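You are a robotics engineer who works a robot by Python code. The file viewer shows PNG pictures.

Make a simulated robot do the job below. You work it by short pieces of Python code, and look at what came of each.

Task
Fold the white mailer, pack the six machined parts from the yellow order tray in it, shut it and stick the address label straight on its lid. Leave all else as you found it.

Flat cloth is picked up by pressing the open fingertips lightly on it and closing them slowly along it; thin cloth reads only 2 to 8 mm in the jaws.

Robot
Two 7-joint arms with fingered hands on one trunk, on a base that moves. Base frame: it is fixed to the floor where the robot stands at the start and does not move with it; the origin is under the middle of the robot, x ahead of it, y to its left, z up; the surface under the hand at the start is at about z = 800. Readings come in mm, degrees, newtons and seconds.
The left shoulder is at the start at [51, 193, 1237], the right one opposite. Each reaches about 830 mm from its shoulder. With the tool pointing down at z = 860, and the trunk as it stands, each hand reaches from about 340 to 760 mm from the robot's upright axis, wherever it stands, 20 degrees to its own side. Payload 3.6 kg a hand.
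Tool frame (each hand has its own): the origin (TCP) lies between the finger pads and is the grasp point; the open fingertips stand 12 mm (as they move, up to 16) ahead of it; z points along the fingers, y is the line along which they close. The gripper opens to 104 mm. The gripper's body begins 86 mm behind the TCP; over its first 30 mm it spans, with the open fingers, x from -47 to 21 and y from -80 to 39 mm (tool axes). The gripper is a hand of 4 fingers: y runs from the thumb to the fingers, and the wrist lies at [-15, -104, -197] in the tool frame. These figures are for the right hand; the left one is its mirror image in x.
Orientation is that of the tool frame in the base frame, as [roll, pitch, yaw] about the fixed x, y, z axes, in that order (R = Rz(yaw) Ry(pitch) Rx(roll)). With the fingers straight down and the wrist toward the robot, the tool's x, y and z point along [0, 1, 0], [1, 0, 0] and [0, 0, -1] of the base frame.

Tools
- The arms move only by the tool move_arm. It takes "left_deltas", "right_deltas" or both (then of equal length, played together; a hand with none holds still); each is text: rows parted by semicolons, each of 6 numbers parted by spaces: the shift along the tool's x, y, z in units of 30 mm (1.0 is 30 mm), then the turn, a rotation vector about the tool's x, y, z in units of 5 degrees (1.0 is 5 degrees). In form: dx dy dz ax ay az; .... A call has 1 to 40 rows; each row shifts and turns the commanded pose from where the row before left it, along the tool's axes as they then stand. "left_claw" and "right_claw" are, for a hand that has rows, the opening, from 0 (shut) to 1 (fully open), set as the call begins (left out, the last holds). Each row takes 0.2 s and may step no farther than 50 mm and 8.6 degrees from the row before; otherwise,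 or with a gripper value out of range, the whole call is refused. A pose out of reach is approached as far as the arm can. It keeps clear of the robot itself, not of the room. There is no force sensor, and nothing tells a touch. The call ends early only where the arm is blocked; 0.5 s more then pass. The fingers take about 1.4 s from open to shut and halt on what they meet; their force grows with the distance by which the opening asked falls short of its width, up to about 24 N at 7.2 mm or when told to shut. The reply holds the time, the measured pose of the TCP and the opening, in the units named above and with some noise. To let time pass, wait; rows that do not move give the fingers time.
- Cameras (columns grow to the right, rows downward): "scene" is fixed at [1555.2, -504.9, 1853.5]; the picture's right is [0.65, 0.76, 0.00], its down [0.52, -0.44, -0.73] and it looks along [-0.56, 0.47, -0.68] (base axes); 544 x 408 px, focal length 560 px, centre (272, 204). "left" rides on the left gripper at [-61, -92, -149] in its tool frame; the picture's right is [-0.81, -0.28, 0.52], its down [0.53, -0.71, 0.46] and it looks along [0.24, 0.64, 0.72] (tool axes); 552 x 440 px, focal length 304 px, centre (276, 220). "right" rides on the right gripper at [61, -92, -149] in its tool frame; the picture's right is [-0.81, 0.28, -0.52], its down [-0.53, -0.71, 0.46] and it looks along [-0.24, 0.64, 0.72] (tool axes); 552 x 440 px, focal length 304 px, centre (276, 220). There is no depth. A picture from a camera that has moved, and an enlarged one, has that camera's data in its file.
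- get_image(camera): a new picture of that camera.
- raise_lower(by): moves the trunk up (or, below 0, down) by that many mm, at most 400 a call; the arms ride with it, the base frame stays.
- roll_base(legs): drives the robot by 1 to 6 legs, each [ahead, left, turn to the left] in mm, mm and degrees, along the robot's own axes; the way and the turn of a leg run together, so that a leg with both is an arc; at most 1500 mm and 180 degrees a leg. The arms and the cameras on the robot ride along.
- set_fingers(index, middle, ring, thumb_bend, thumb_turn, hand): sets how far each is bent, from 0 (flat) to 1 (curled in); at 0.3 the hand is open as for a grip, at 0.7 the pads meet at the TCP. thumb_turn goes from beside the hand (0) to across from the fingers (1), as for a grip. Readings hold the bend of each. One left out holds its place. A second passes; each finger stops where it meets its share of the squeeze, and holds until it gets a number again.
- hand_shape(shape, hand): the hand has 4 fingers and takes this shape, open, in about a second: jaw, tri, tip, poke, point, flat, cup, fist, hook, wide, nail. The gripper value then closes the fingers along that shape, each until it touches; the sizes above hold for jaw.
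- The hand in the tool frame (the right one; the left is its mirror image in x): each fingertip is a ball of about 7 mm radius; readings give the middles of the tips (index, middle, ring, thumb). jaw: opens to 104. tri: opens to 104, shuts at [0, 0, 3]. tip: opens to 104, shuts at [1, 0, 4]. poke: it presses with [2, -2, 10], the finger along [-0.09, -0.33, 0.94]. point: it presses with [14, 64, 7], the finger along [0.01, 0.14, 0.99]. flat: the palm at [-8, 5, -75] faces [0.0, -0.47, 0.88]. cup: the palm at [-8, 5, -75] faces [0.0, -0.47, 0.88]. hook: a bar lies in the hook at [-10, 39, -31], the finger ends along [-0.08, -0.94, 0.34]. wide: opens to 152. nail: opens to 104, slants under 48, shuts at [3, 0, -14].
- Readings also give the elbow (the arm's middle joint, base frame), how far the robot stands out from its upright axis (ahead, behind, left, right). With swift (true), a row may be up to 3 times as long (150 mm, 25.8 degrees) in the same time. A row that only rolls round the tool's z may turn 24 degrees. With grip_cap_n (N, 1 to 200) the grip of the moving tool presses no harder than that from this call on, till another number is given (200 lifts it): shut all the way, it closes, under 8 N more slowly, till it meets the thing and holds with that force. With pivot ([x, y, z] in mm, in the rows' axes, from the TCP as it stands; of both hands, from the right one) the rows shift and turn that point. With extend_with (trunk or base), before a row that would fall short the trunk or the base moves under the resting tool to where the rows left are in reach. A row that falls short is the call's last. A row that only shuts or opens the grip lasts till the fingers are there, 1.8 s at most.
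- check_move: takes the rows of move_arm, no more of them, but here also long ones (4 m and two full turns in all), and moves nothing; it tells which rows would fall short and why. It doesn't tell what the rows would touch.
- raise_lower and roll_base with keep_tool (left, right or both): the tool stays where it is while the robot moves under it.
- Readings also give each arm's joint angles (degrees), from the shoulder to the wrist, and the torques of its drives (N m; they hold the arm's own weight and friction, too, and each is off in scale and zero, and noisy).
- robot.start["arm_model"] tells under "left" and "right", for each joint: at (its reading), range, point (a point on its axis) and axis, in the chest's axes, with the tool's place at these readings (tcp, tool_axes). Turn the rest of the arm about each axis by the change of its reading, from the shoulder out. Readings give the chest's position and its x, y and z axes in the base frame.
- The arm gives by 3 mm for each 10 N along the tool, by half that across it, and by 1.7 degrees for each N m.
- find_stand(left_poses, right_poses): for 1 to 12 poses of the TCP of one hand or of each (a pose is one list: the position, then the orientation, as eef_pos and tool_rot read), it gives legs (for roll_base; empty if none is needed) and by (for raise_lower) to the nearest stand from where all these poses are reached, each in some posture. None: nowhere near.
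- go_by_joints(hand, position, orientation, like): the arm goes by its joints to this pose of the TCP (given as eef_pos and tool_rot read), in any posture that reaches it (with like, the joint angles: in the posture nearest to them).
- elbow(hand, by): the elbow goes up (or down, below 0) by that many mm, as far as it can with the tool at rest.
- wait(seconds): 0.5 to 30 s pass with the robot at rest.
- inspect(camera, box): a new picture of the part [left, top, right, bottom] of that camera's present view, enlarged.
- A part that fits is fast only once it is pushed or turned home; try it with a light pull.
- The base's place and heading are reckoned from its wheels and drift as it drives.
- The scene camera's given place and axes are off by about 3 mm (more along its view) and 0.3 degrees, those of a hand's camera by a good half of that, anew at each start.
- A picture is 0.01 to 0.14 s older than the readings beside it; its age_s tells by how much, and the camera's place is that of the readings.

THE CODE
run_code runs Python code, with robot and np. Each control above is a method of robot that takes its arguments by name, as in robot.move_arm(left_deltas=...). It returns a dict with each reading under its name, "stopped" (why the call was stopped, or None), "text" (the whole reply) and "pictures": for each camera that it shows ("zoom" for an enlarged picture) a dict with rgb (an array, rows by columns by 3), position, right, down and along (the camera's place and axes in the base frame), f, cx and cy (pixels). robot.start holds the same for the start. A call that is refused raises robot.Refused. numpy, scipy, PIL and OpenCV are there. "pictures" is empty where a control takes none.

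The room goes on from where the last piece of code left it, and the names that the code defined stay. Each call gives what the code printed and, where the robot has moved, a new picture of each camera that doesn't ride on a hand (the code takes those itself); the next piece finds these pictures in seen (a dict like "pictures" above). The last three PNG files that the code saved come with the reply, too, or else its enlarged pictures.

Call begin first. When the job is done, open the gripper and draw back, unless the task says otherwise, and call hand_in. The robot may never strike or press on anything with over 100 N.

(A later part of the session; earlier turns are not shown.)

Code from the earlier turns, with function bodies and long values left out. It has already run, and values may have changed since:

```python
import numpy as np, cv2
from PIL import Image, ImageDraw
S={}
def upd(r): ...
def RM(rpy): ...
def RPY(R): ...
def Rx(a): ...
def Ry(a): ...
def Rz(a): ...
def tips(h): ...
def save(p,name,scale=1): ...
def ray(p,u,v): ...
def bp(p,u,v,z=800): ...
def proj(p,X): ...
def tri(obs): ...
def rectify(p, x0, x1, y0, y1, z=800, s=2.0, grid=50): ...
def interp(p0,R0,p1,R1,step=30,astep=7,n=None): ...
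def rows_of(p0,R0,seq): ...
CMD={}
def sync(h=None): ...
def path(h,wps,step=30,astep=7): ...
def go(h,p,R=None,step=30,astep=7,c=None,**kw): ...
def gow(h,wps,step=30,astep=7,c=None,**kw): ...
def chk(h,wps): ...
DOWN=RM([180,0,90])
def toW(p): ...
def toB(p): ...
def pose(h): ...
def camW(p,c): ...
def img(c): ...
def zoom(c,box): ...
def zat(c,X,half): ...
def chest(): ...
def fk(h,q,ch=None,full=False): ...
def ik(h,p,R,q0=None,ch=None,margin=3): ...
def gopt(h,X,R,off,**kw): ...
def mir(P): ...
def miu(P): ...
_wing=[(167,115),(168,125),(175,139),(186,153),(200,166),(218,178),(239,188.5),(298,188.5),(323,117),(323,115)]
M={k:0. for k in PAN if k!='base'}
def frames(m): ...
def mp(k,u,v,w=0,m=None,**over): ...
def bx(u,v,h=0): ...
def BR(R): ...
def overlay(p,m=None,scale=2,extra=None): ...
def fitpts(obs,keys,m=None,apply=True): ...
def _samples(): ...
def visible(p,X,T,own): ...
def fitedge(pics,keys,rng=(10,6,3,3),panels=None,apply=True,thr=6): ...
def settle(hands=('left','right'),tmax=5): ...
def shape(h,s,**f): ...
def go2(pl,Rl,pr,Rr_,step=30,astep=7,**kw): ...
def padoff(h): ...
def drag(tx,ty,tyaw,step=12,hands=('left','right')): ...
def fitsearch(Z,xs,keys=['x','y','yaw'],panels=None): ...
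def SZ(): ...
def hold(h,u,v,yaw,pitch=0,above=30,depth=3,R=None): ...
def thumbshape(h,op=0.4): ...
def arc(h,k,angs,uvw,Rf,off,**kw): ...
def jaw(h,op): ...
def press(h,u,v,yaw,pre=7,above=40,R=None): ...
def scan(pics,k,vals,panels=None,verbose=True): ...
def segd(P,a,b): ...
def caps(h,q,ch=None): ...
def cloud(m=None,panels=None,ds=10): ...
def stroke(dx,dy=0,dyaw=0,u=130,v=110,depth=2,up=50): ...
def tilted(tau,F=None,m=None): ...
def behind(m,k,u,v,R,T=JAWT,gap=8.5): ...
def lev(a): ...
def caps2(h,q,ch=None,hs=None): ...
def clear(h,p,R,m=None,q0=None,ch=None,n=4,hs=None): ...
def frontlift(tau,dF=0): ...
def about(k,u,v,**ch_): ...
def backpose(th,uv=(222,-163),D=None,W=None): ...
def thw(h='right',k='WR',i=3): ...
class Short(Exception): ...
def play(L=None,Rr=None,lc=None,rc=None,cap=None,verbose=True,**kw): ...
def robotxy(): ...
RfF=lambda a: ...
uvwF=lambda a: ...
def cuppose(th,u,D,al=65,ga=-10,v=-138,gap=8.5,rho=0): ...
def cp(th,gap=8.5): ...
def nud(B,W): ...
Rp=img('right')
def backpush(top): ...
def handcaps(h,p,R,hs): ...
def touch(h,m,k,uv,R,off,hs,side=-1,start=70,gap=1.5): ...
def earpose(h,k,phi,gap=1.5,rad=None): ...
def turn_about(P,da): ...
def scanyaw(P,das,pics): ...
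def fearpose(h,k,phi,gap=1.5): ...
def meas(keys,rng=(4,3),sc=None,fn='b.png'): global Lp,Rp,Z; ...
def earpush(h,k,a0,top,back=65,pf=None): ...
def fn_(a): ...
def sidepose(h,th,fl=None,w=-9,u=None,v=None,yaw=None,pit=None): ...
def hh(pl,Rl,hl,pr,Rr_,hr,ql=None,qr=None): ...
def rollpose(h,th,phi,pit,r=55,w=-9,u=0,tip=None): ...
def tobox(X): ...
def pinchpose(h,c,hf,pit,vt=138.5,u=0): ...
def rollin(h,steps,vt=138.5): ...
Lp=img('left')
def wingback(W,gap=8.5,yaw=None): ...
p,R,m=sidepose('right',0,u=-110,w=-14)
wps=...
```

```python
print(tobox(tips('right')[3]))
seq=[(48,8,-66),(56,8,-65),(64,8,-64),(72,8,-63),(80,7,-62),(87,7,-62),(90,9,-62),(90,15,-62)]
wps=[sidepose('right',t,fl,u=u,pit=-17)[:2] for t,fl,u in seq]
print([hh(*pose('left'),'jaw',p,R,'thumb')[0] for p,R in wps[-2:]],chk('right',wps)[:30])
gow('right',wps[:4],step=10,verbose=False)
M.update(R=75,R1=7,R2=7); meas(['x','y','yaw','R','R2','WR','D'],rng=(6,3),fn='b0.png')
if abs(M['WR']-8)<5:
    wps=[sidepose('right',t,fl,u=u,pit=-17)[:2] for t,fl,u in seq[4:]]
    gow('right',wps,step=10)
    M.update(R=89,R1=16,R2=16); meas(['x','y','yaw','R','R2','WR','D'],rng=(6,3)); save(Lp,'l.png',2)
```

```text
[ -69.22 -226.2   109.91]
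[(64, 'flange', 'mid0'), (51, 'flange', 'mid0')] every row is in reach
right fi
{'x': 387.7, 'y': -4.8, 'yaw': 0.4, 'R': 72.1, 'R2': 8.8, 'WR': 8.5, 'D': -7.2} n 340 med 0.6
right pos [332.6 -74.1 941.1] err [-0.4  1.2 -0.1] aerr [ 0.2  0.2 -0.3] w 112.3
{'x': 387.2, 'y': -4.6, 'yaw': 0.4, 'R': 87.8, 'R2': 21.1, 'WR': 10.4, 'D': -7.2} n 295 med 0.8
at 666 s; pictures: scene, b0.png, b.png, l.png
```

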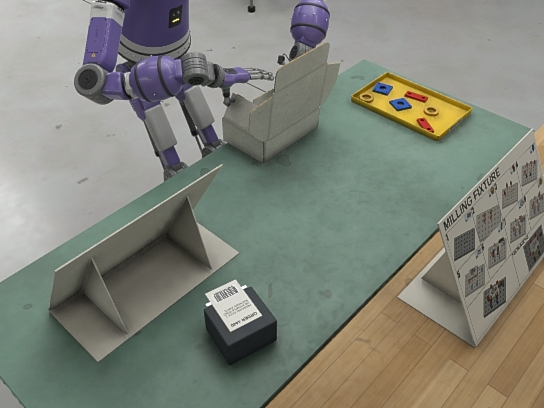

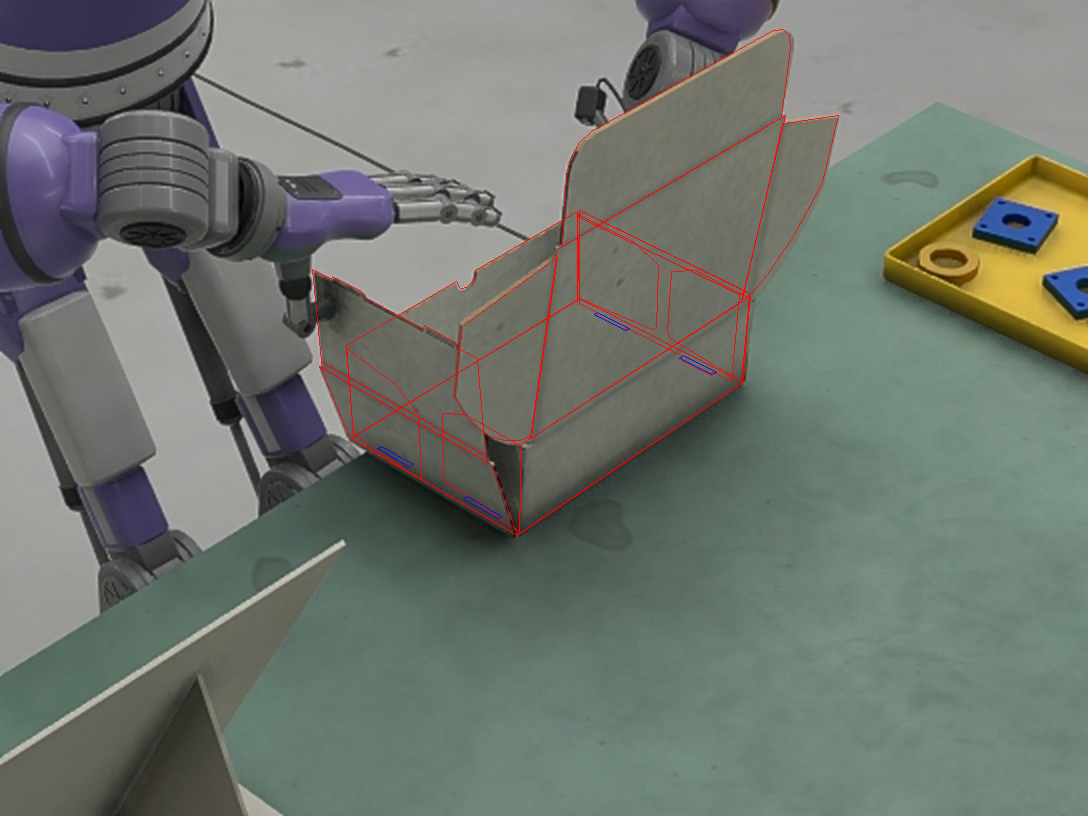

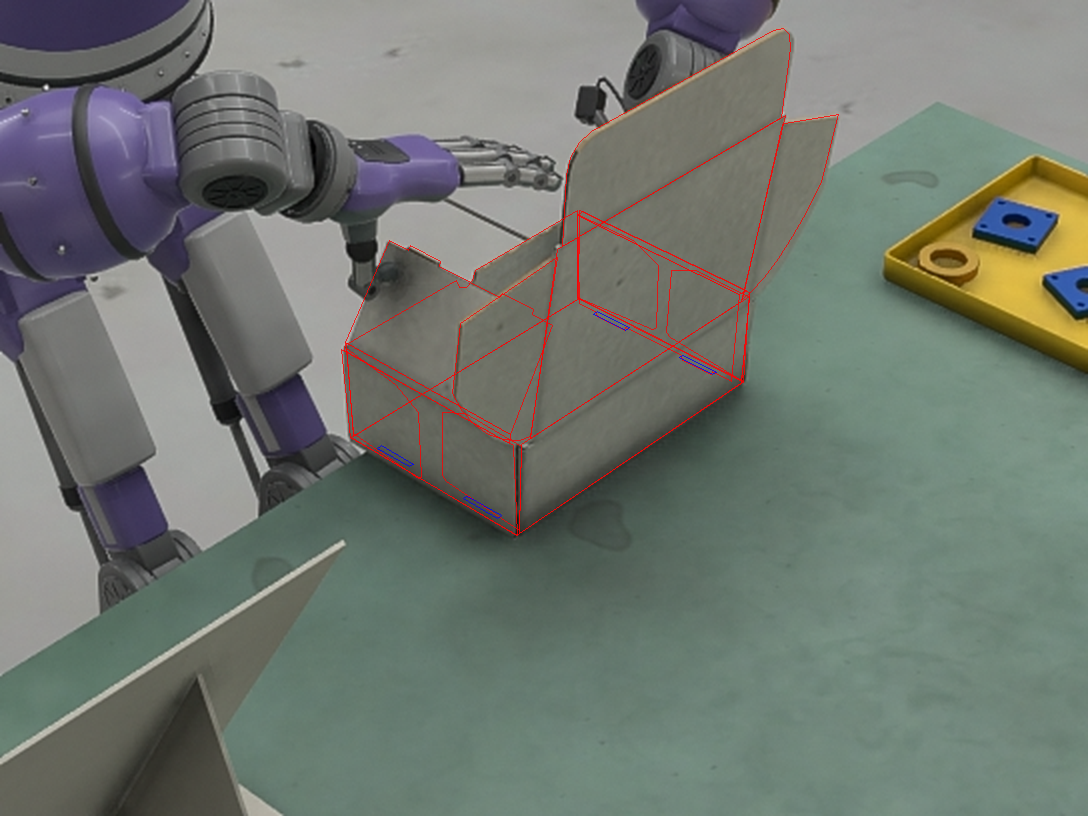

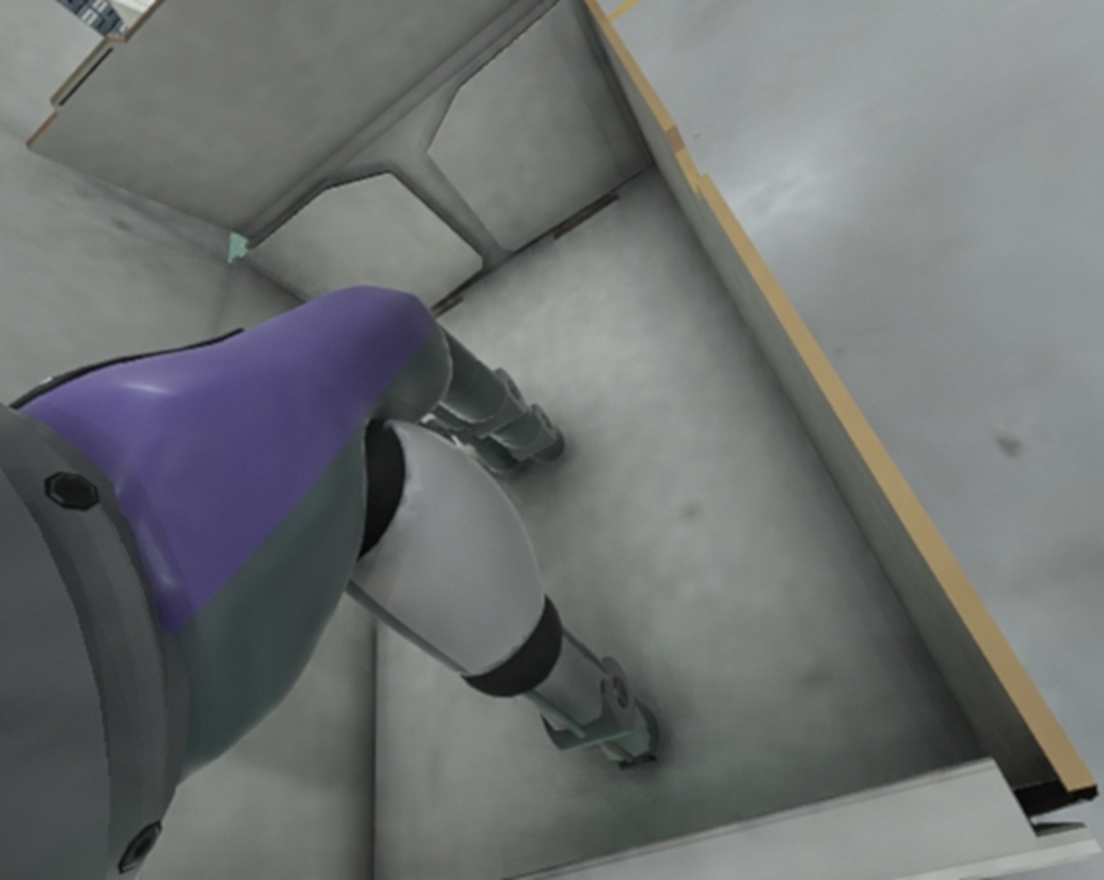

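```python
wps=[sidepose('right',t,fl,u=-62,pit=-17)[:2] for t,fl in [(84,6),(74,3),(64,2),(54,2),(44,2)]]
gow('right',wps,step=15,verbose=False)
p,R=CMD['right']
wps=[(p+[10,-25,45],R),(bx(-10,-285,165),BR(Rz(86)@Ry(-20)@DOWN))]
print(chk('right',wps)[:30]); gow('right',wps,step=20)
jaw('right',0.57)
M.update(R=58,R1=4,R2=4,WR=8)
meas(['x','y','yaw','R','R2'],rng=(8,5,3),sc=[('R',np.arange(40,75,2.),['R','R1','R2'])],fn='b0.png')
th0=M['R']; ph0=M['R1']+M['R2']
seq=[(th0,ph0,-24,-25),(th0,ph0,-24,-10),(70,13,-22,-9),(80,13,-20,-9),(89,16,-20,-9),(90,30,-20,-9),(90,45,-20,-9),(90,60,-20,-9),(90,75,-18,-9),(90,90,-15,-9)]
wps=[];q=None
for th,phi,pit,w in seq:
    p,R,m=rollpose('right',th,phi,pit,w=w); wps.append((p,R))
    q,e,c=clear('right',p,R,m,q,n=1); print(th,phi,q,e,c,hh(*pose('left'),'jaw',p,R,'jaw',None,q)[0])
print(chk('right',wps)[:30])
```

```text
every row is in reach
right fi
right pos [ 378.  -288.6  963.7] err [-1.4  1.  -1.3] aerr [ 0.2 -0.  -0.2] w 110.8
[[6.2, 35.8, 4.9], [-10.8, 37.2, 4.1], [-27.7, 38.5, 0.1], [0.3, -36.9, 2.9]]
scan R 56.0
{'x': 387.9, 'y': -5.8, 'yaw': 0.4, 'R': 55.9, 'R2': 1.8} n 347 med 0.57
55.92238182307251 5.802351426144906 [ 51.  46. -22.  69. 111. -91. -90.] 0.0 [(44, 'palmA', 'R2')] (187, 'idx0', 'mid1')
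55.92238182307251 5.802351426144906 [ 50.  46. -22.  73. 111. -89. -88.] 0.0 [(37, 'palmA', 'R2')] (177, 'idx0', 'mid1')
70 13 [ 50.  46. -23.  82. 108. -85. -79.] 0.0 [(44, 'palmA', 'R2')] (150, 'mid0', 'mid1')
80 13 [ 51.  45. -25.  87. 105. -83. -73.] 0.0 [(48, 'palmA', 'R2')] (133, 'mid0', 'mid1')
89 16 [ 52.  43. -26.  89. 103. -81. -70.] 0.0 [(54, 'palmA', 'R2')] (116, 'idx0', 'mid1')
90 30 [ 52.  41. -27.  90. 102. -80. -69.] 0.0 [(61, 'palmA', 'R2')] (100, 'palmA', 'idx1')
90 45 [ 52.  40. -28.  91. 100. -78. -68.] 0.0 [(62, 'palmB', 'WR')] (84, 'palmA', 'mid1')
90 60 [ 51.  38. -29.  90.  99. -77. -68.] 0.0 [(60, 'palmB', 'WR')] (69, 'palmA', 'mid1')
90 75 [ 51.  37. -31.  90.  96. -76. -67.] 0.0 [(60, 'palmB', 'WR')] (56, 'palmA', 'idx1')
90 90 [ 52.  36. -33.  90.  93. -76. -66.] 0.0 [(58, 'flange', 'WR')] (42, 'idx0', 'mid1')
every row is in reach
right fi
at 676 s; pictures: scene, b0.png
```

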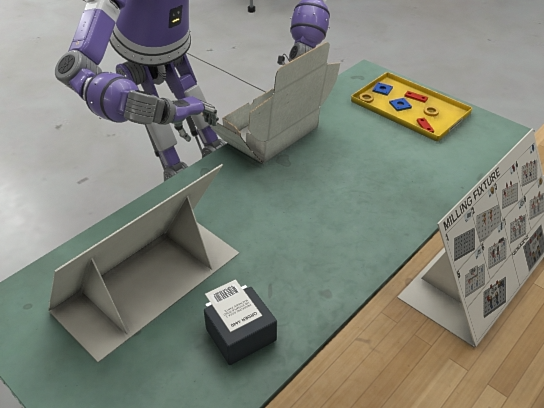

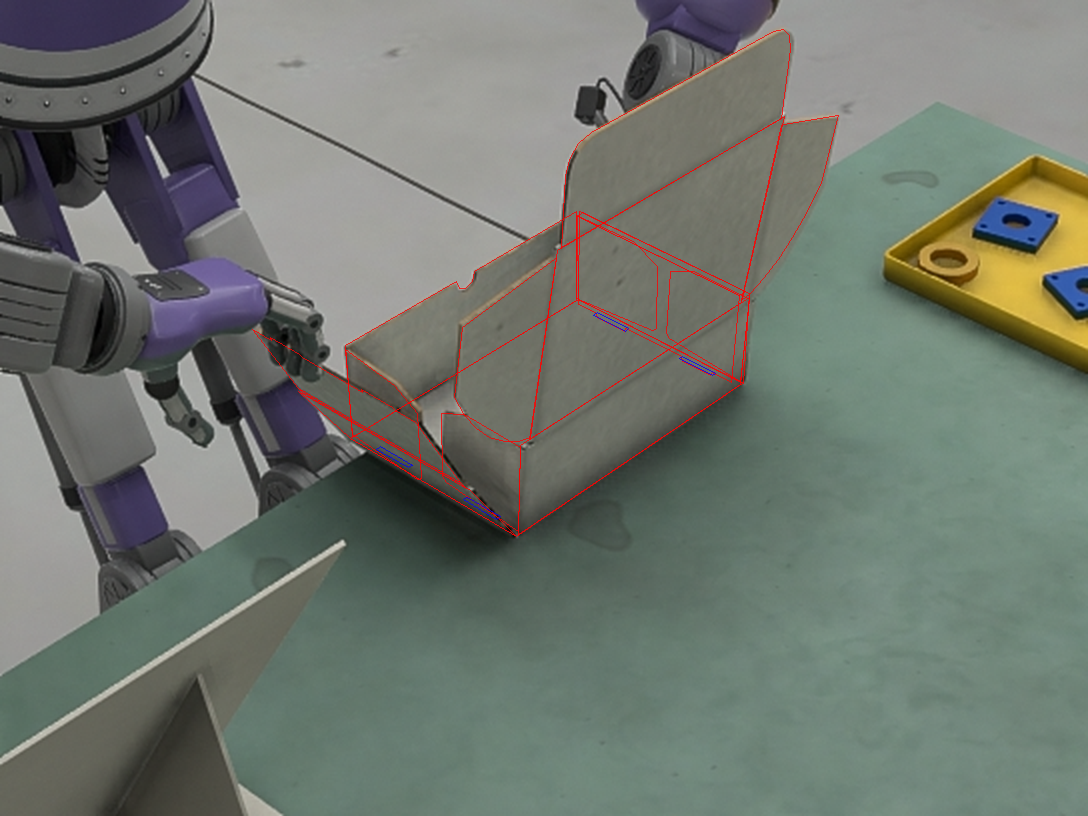

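```python
gow('right',[(wps[0][0]+[0,-18,5],wps[0][1]),wps[0]],step=20,verbose=False); gow('right',wps[1:],step=10)
M.update(R=89,R1=45,R2=45)
meas(['x','y','yaw','R','R2','F'],rng=(6,3),fn='b0.png'); print(tobox(tips('right')).round(1).tolist())
if abs(M['R1']+M['R2']-90)<10:
    rollin('right',[(0.57,80,-13),(0.57,64,-10),(0.48,53,-8),(0.39,43,-5),(0.31,36,-3)],vt=140)
    M.update(R1=79,R2=79)
    meas(['x','y','yaw','R','R2','F'],rng=(5,3)); save(Lp,'l.png',2)
```

```text
right pos [ 378.6 -108.8  889.7] err [ 0.7  1.1 -1.1] aerr [ 0.3 -0.1 -0. ] w 59.7
{'x': 387.0, 'y': -5.3, 'yaw': 0.2, 'R': 90.6, 'R2': 44.6, 'F': 89.7} n 341 med 0.67
[[-14.8, -66.7, 95.7], [1.8, -66.6, 95.6], [18.7, -66.3, 99.8], [-9.0, -138.6, 76.8]]
0.57 59.2 [[1.1, -65.4, 79.1], [-10.8, -138.0, 64.0]]
0.57 59.6 [[-0.8, -64.6, 63.7], [-12.3, -137.3, 51.2]]
0.48 45.6 [[-0.8, -76.4, 52.9], [-11.6, -136.7, 45.8]]
0.39 38.4 [[-0.2, -83.1, 44.5], [-12.7, -134.5, 40.9]]
0.31 28.9 [[-1.0, -95.6, 36.1], [-11.2, -133.3, 35.2]]
{'x': 385.0, 'y': -6.0, 'yaw': 0.5, 'R': 90.8, 'R2': 69.0, 'F': 91.4} n 290 med 0.73
at 688 s; pictures: scene, b0.png, b.png, l.png
```

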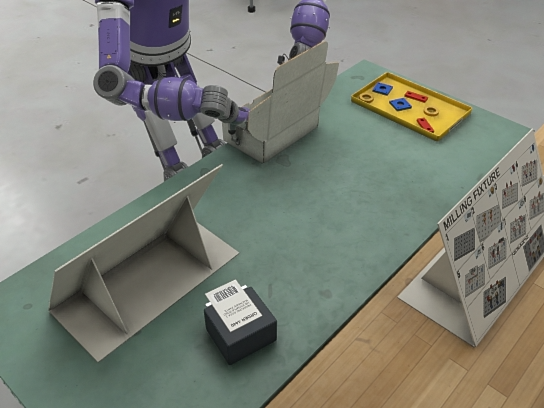

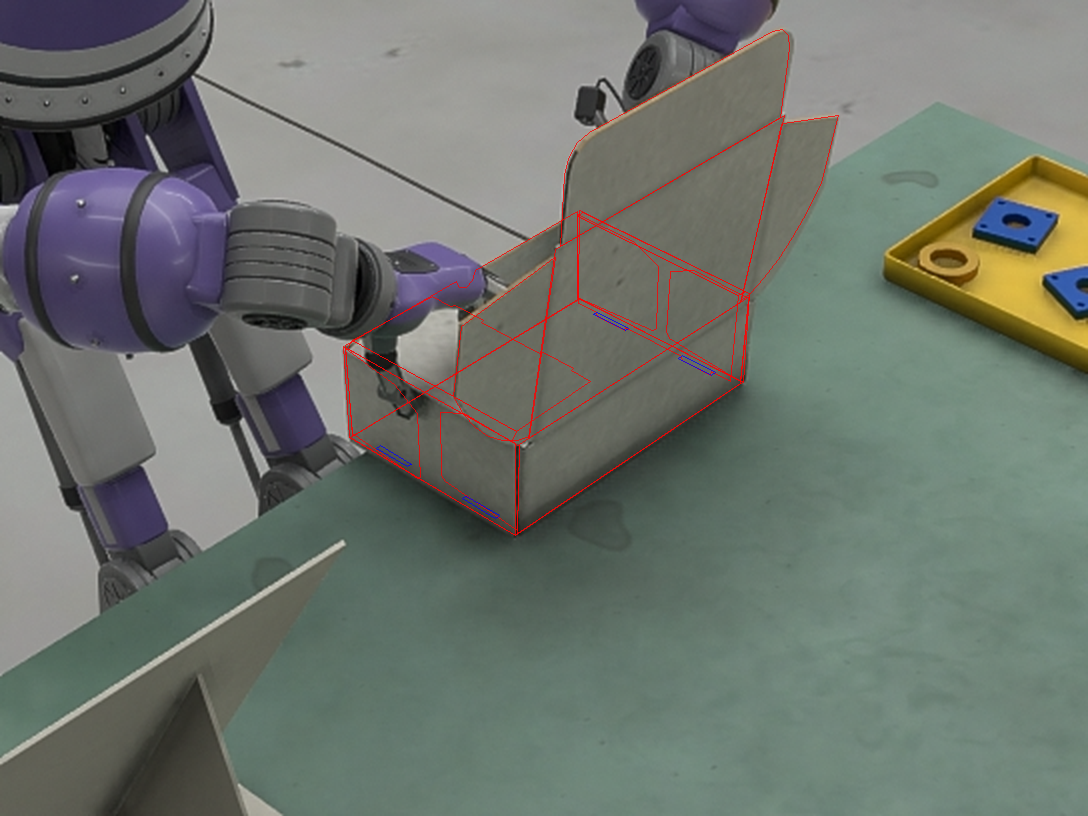

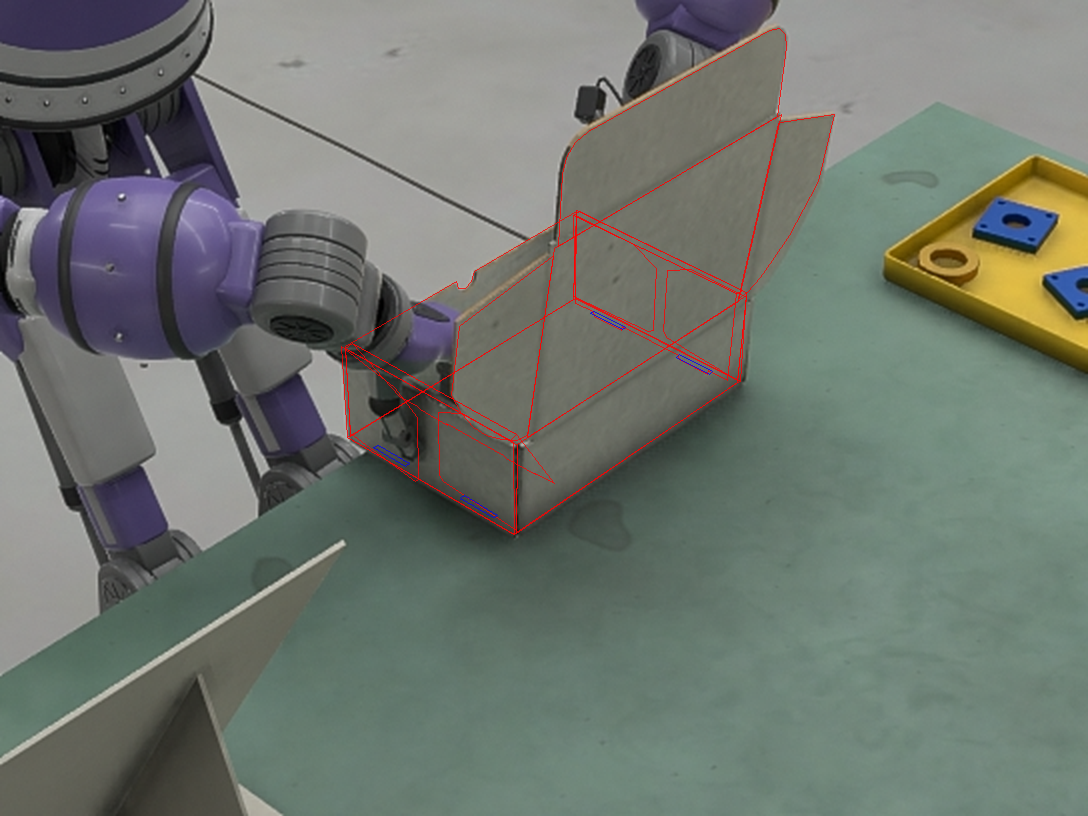

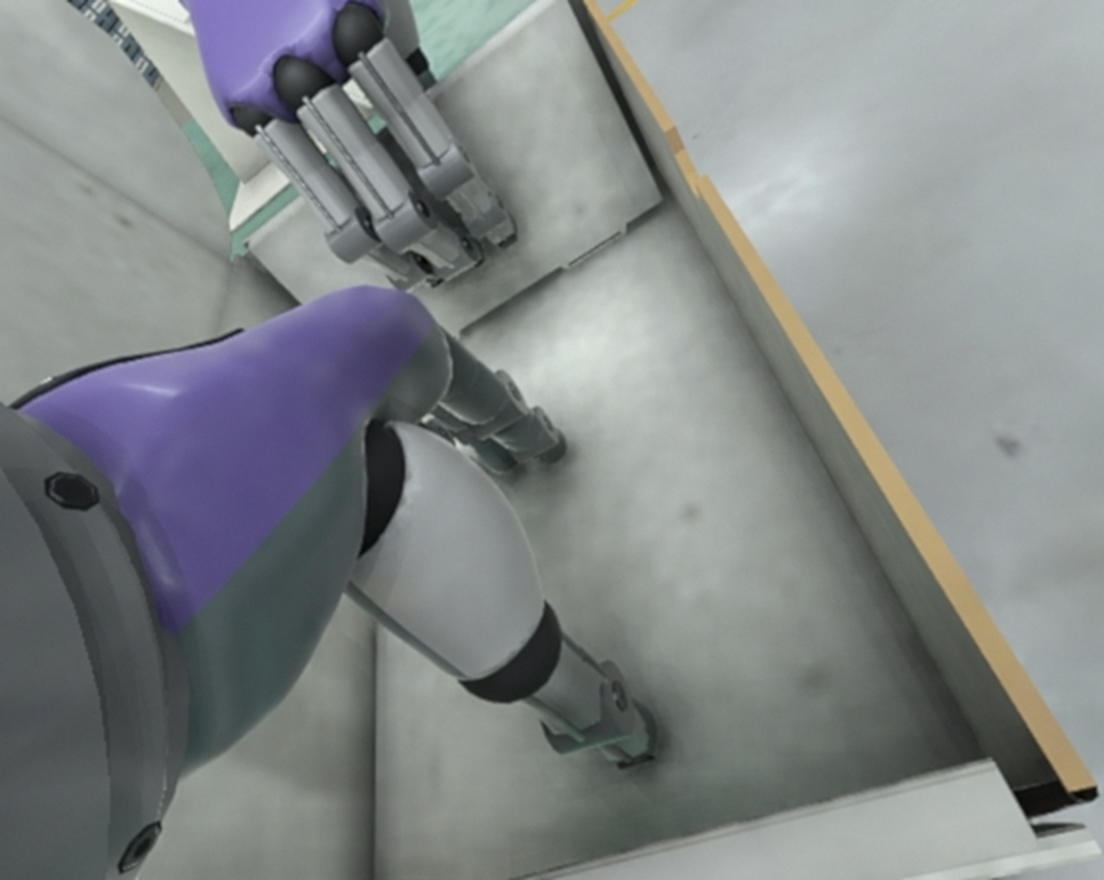

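```python
h='right'
def rep(): print(S[h+'_grip_width'],tobox(tips(h))[[1,3]].round(1).tolist(),(pose(h)[0]-CMD[h][0]).round(1))
p,R=pinchpose(h,0.19,36,-1,vt=138); go(h,p,R,step=2,c=0.05,verbose=False); settle([h]); rep()
go(h,p+[0,0,3],R,step=2,verbose=False); settle([h]); rep()
p,R=pinchpose(h,0.28,37,0,vt=141.5); go(h,p,R,step=3,c=0.28,verbose=False); settle([h]); rep()
p,R=pinchpose(h,0.28,16,6,vt=141); go(h,p,R,step=4,astep=2,verbose=False); rep()
go(h,p+[0,-5,1],R,step=2,c=0.0,verbose=False); settle([h]); rep()
go(h,p+[0,-7.5,3],R,step=2,verbose=False); settle([h]); rep()
save(zat('left',bx(-45,-120,3),45),'l.png',2)
```

```text
19.8 [[-1.6, -103.3, 35.3], [-11.7, -134.1, 36.1]] [-0.9  0.3 -0.9]
11.1 [[-1.4, -110.1, 37.3], [-12.1, -128.7, 37.9]] [-1.   0.5 -4.1]
29.9 [[0.7, -96.6, 36.7], [-11.9, -140.0, 36.9]] [-0.3  1.1 -0.7]
29.9 [[-0.0, -96.4, 15.8], [-12.4, -139.6, 20.5]] [-1.   1.1 -0.7]
4.7 [[-1.4, -110.4, 18.0], [-11.1, -129.3, 21.6]] [-0.3  2.8 -0.4]
4.0 [[-1.2, -112.4, 18.3], [-11.5, -132.3, 20.7]] [-0.   3.2 -2.1]
at 707 s; pictures: scene, l.png
```

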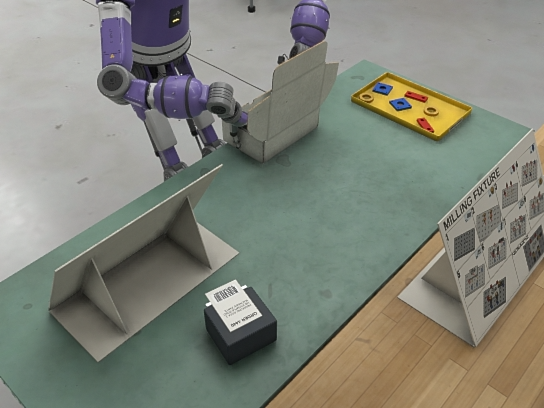

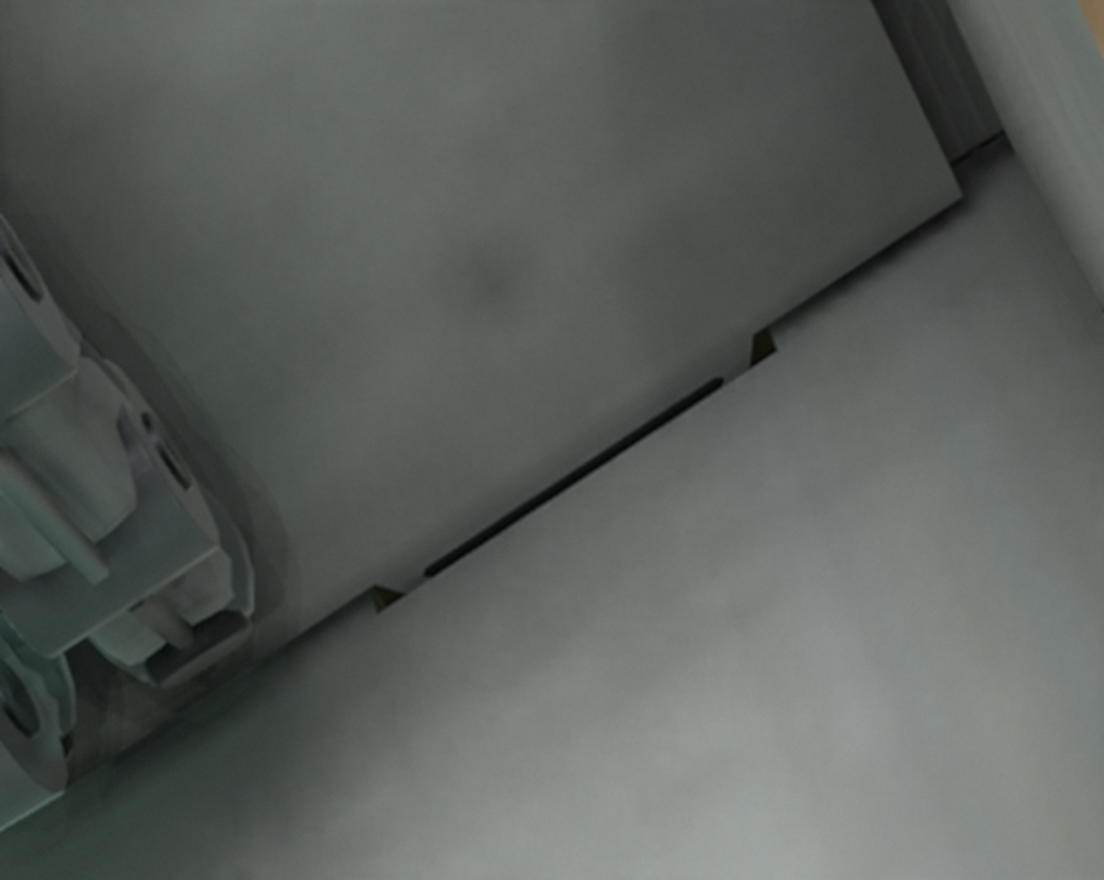

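```python
p,R=CMD[h]
go(h,p+[0,2.5,-3],R,step=2,verbose=False); go(h,p+[0,3,-1],R,step=2,c=0.32,verbose=False); settle([h]); rep()
save(zat('left',bx(-45,-120,3),45),'l0.png',2)
R=BR(Rz(90)@DOWN)
gow(h,[(bx(-11,-122,60),R),(bx(-11,-122,115),R)],step=12,verbose=False)
M.update(R=90,R1=90,R2=90,FR=90,BR=90,FL=90,BL=90,F=89)
meas(['x','y','yaw','F','B'],rng=(4,3),fn=None)
go(h,bx(-8,-128,115),R,c=0.0,verbose=False); settle([h]); print(tobox(tips(h)).round(1).tolist())
go(h,bx(-8,-128,100),R,step=5,verbose=False); go(h,bx(-8,-128,90),R,step=2); print(tobox(tips(h)).round(1).tolist())
go(h,bx(-11,-135,150),R,step=15,c=0.9,verbose=False); settle([h])
save(zat('left',bx(-45,-120,3),45),'l.png',2)
meas(['x','y','yaw','F','B','D','WR','WL','T'],rng=(4,3))
```

```text
33.2 [[-0.3, -97.4, 16.1], [-11.9, -146.6, 22.2]] [-0.3  1.5 -1.3]
{'x': 385.4, 'y': -5.9, 'yaw': 0.4, 'F': 90.6, 'B': 88.7} n 281 med 0.62
[[-14.5, -121.9, 109.9], [2.2, -123.0, 110.8], [18.2, -120.4, 112.4], [-7.2, -125.1, 112.8]]
right pos [ 376.8 -131.5  896.7] err [-1.6  2.5  6.7] aerr [ 0.2  0.  -0.2] w 0.3
[[-15.2, -122.8, 92.9], [1.1, -123.3, 94.1], [17.1, -120.8, 95.8], [-8.3, -125.4, 96.1]]
{'x': 386.4, 'y': -6.3, 'yaw': 0.2, 'F': 90.2, 'B': 85.0, 'D': -1.0, 'WR': 9.5, 'WL': 0.4, 'T': 4.6} n 291 med 0.5
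at 721 s; pictures: scene, l0.png, l.png, b.png
```

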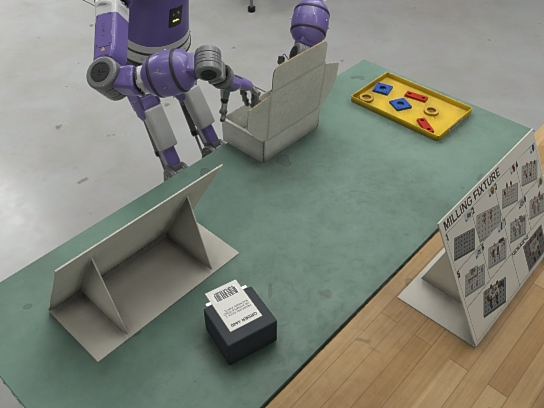

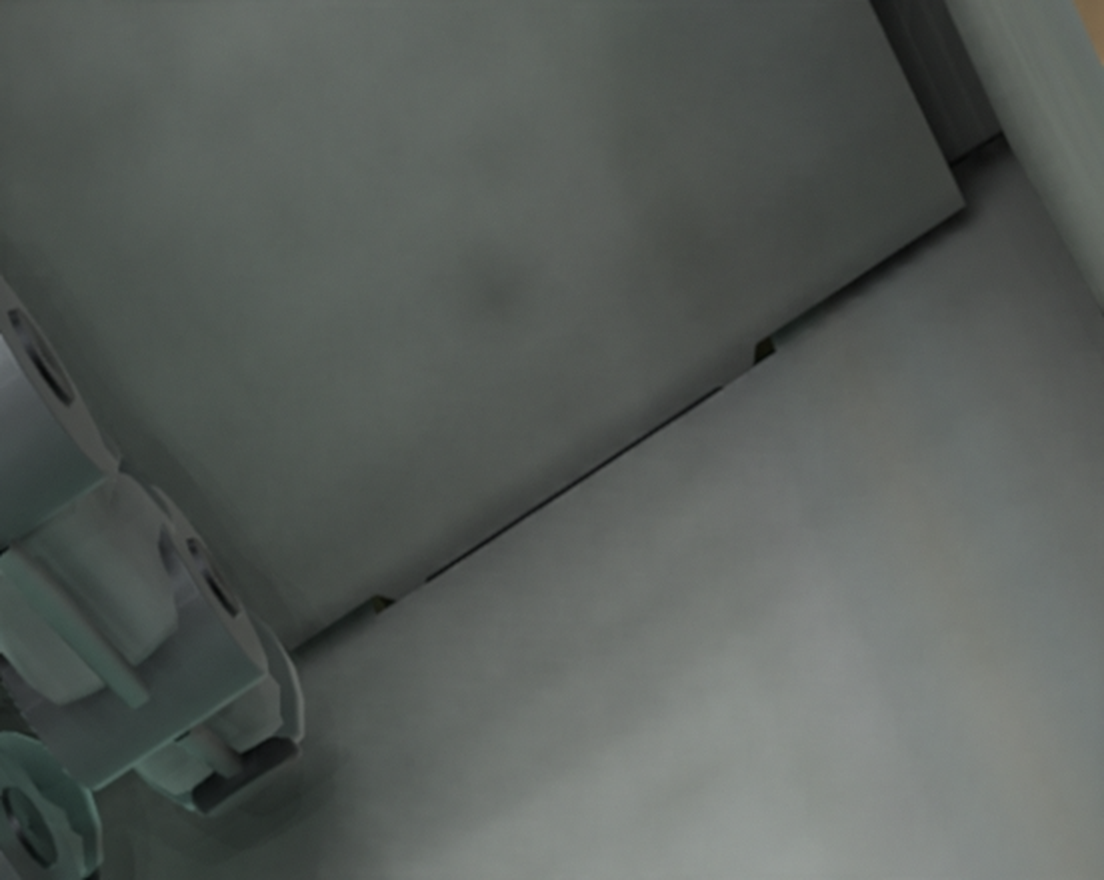

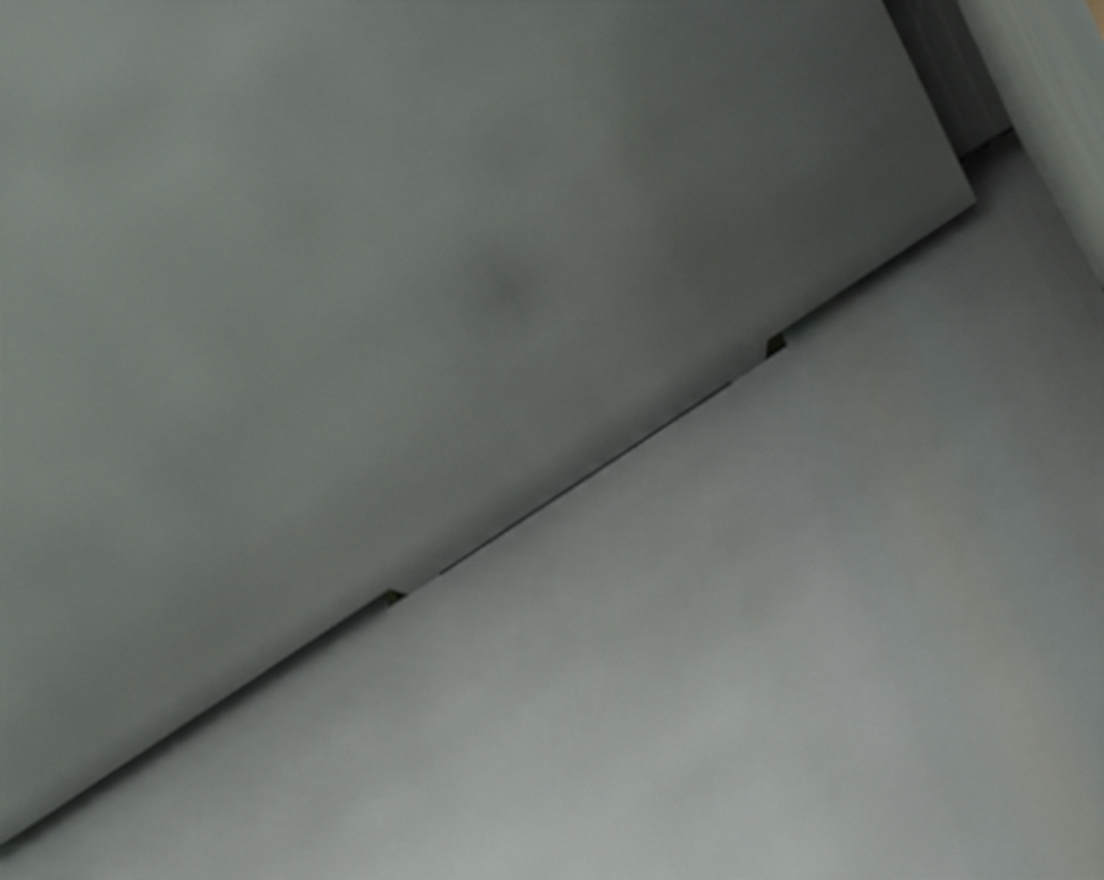

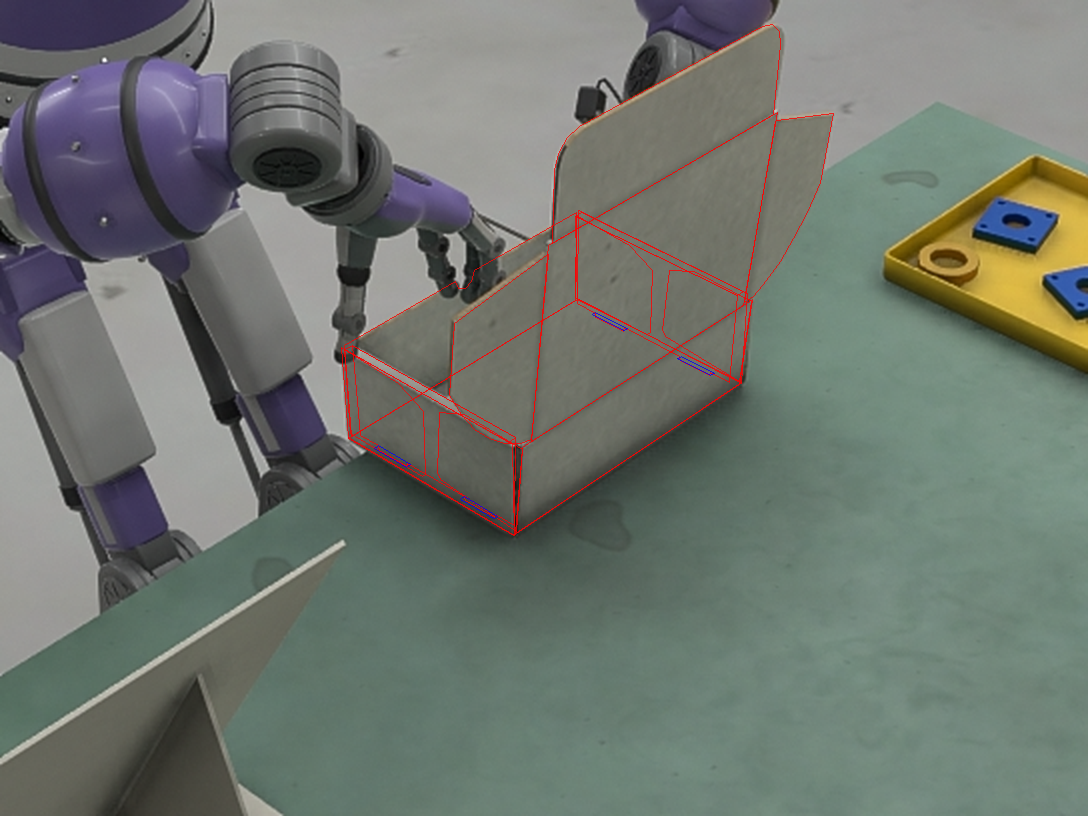

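```python
M.update(B=88.5,D=-5)
Rr0=BR(Rz(90)@DOWN); Rl0=BR(Rz(-90)@DOWN)
go('right',bx(-8,-125,118),Rr0,c=0.0,verbose=False); settle(['right'])
go('right',bx(-8,-125,100),Rr0,step=5,verbose=False); go('right',bx(-8,-125,90),Rr0,step=2); print(tobox(tips('right')).round(1).tolist())
go('right',bx(-11,-124,125),Rr0,step=10,verbose=False); go('right',bx(-11,-124,125),Rr0,c=0.36,verbose=False); settle(['right'])
save(zat('left',bx(-45,-120,3),45),'l.png',2)
go('right',bx(-11,-124,55),Rr0,step=10)
go('left',CMD['left'][0]+[0,0,16],None,step=4,verbose=False); go('left',CMD['left'][0]+[0,0,105],None,step=20,verbose=False)
go('left',bx(-11,126,125),Rl0,c=0.36,verbose=False); settle(['left']); go('left',bx(-11,126,55),Rl0,step=10)
print(tobox(tips('left')).round(1).tolist(),tobox(tips('right')).round(1).tolist())
play(L=[CMD['left']],Rr=[CMD['right']],lc=0,rc=0,cap=10); settle(); print(S['left_grip_width'],S['right_grip_width'])
play(L=[(CMD['left'][0]+[0,0,2],CMD['left'][1])],Rr=[(CMD['right'][0]+[0,0,2],CMD['right'][1])],verbose=False)
drag(480,70,0.0,step=12)
play(L=[(CMD['left'][0]-[0,0,2],CMD['left'][1])],Rr=[(CMD['right'][0]-[0,0,2],CMD['right'][1])],lc=0.36,rc=0.36,verbose=False); settle()
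go2(bx(-25,126,150),CMD['left'][1],bx(-25,-124,150),CMD['right'][1],step=15)
def SZ(): return zoom('scene',[170,30,430,225])
meas(['x','y','yaw','D','WR','WL','T'],rng=(6,4,3))
```

```text
right pos [ 378.8 -129.6  894.9] err [-0.1  1.7  4.9] aerr [0.1 0.  0.2] w 0.1
[[-15.4, -120.7, 91.2], [1.7, -122.3, 92.1], [19.7, -119.1, 95.6], [-6.5, -123.2, 93.4]]
right pos [ 376.  -130.1  856. ] err [0.1 0.3 1. ] aerr [-0.1  0.2 -0. ] w 34.5
left pos [374.6 118.6 856.6] err [-0.4 -1.   1.6] aerr [ 0.1 -0.2  0.1] w 38.5
[[-18.0, 99.6, 52.3], [-0.9, 98.4, 54.2], [15.9, 98.4, 57.0], [-11.7, 152.7, 54.2]] [[-17.0, -97.6, 51.0], [0.3, -96.4, 51.2], [17.0, -96.8, 54.6], [-10.6, -148.9, 52.5]]
left pos [374.3 118.7 856.7] err [-0.7 -1.   1.7] aerr [ 0.1 -0.2 -0. ] w 7.3
right pos [ 375.4 -129.2  854.2] err [-0.6  1.2 -0.8] aerr [-0.1  0.2  0.1] w 4.9
7.4 4.6
left pos [468.  193.8 857.6] err [-1.  -2.2  0.6] aerr [0.1 0.  0.1] w 7.5
right pos [467.5 -51.8 857.7] err [-1.5  2.2  0.7] aerr [ 0.1 -0.  -0.1] w 5.2
left pos [455.2 193.3 951. ] err [ 0.2 -2.7  1. ] aerr [ 0.4 -0.1  0.3] w 35.7
right pos [453.6 -53.5 948.5] err [-1.4  0.5 -1.5] aerr [ 0.1 -0.1 -0.2] w 36.6
{'x': 479.1, 'y': 71.3, 'yaw': -0.3, 'D': -5.9, 'WR': 12.0, 'WL': -2.5, 'T': 4.5} n 272 med 0.76
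at 750 s; pictures: scene, l.png, b.png
```

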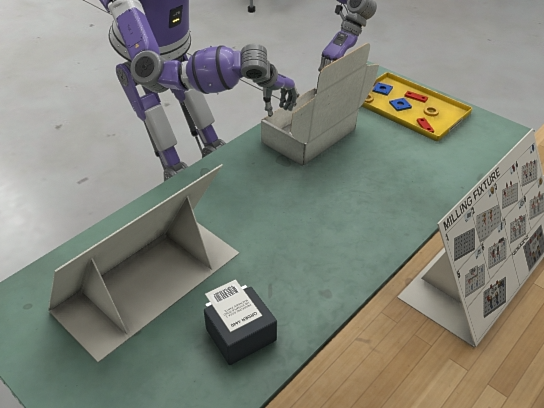

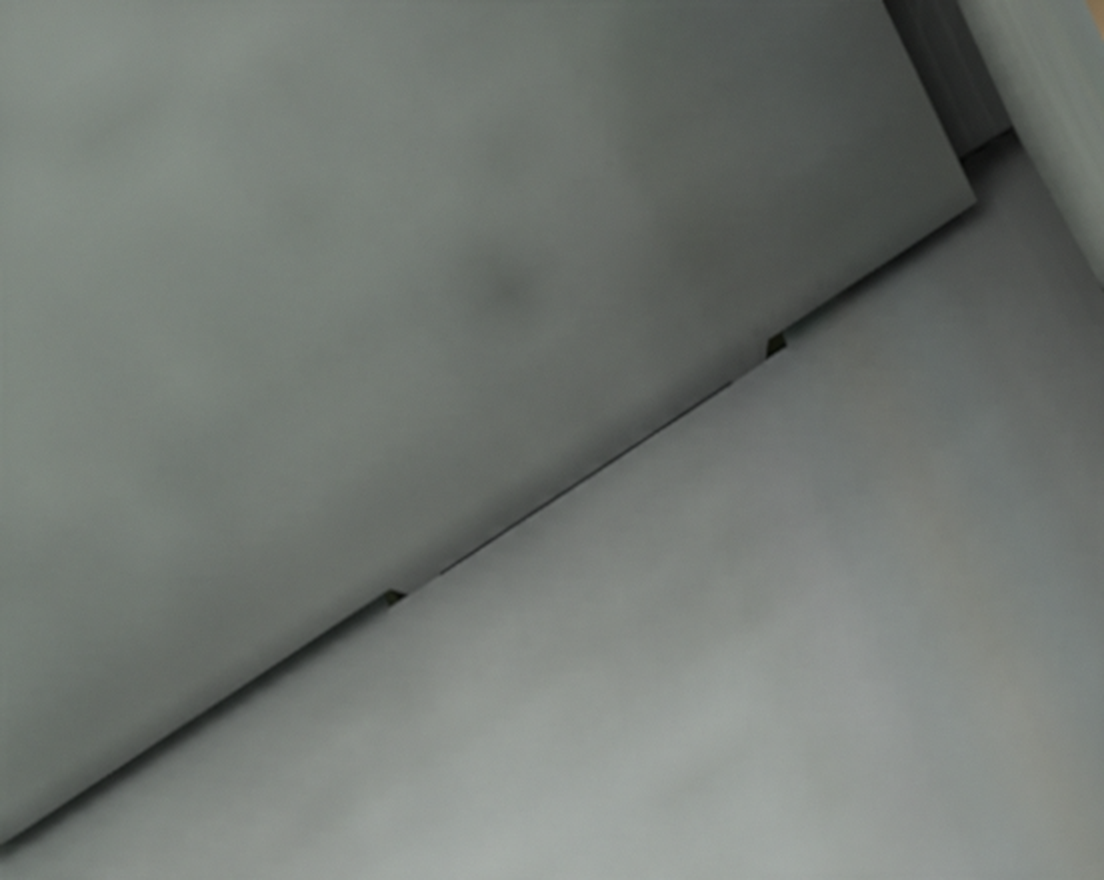

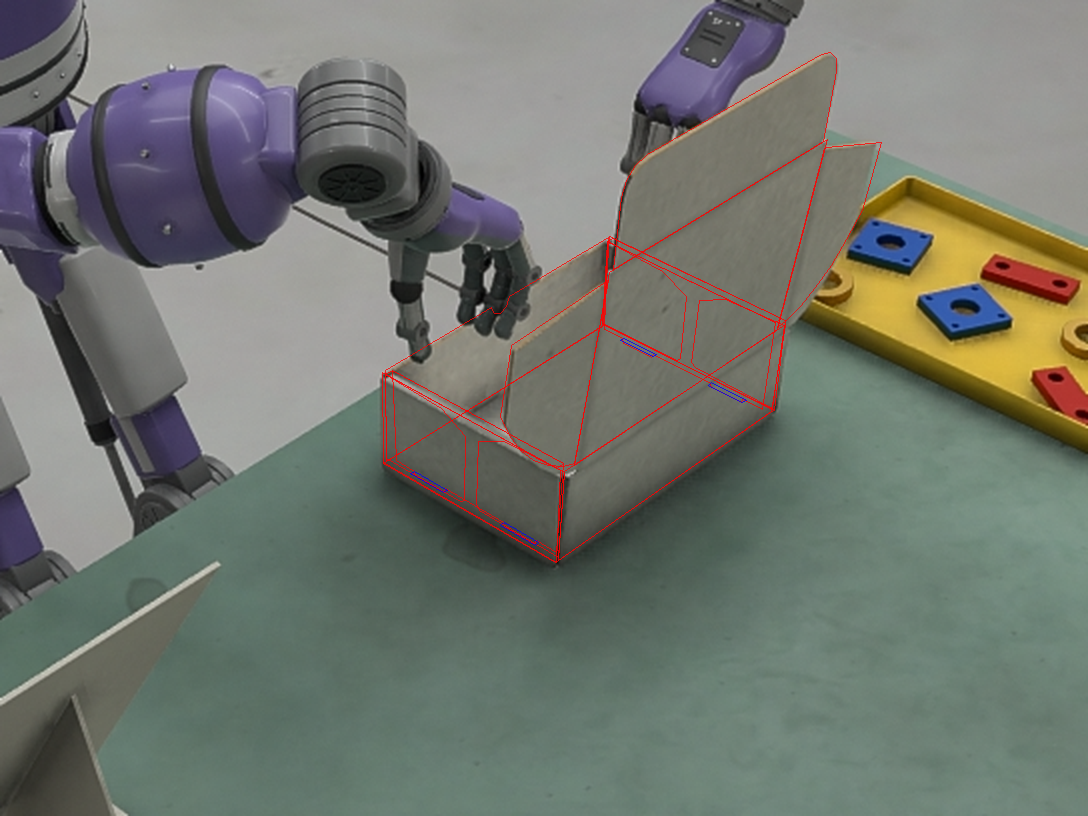

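```python
a=zat('left',bx(0,-120,20),120); b=zat('right',bx(0,120,20),120)
Image.fromarray(np.concatenate([np.asarray(a['rgb']),np.asarray(b['rgb'])],1).astype(np.uint8)).save('a.png')
Zt=zoom('scene',[345,60,480,161]); save(Zt,'t.png',2)
rectify(Zt,430,850,290,600,z=812,s=2.5).save('tr.png'); print(robotxy())
```

```text
(array([-80. , -12.6]), 0.5)
at 750 s; pictures: a.png, t.png, tr.png
```

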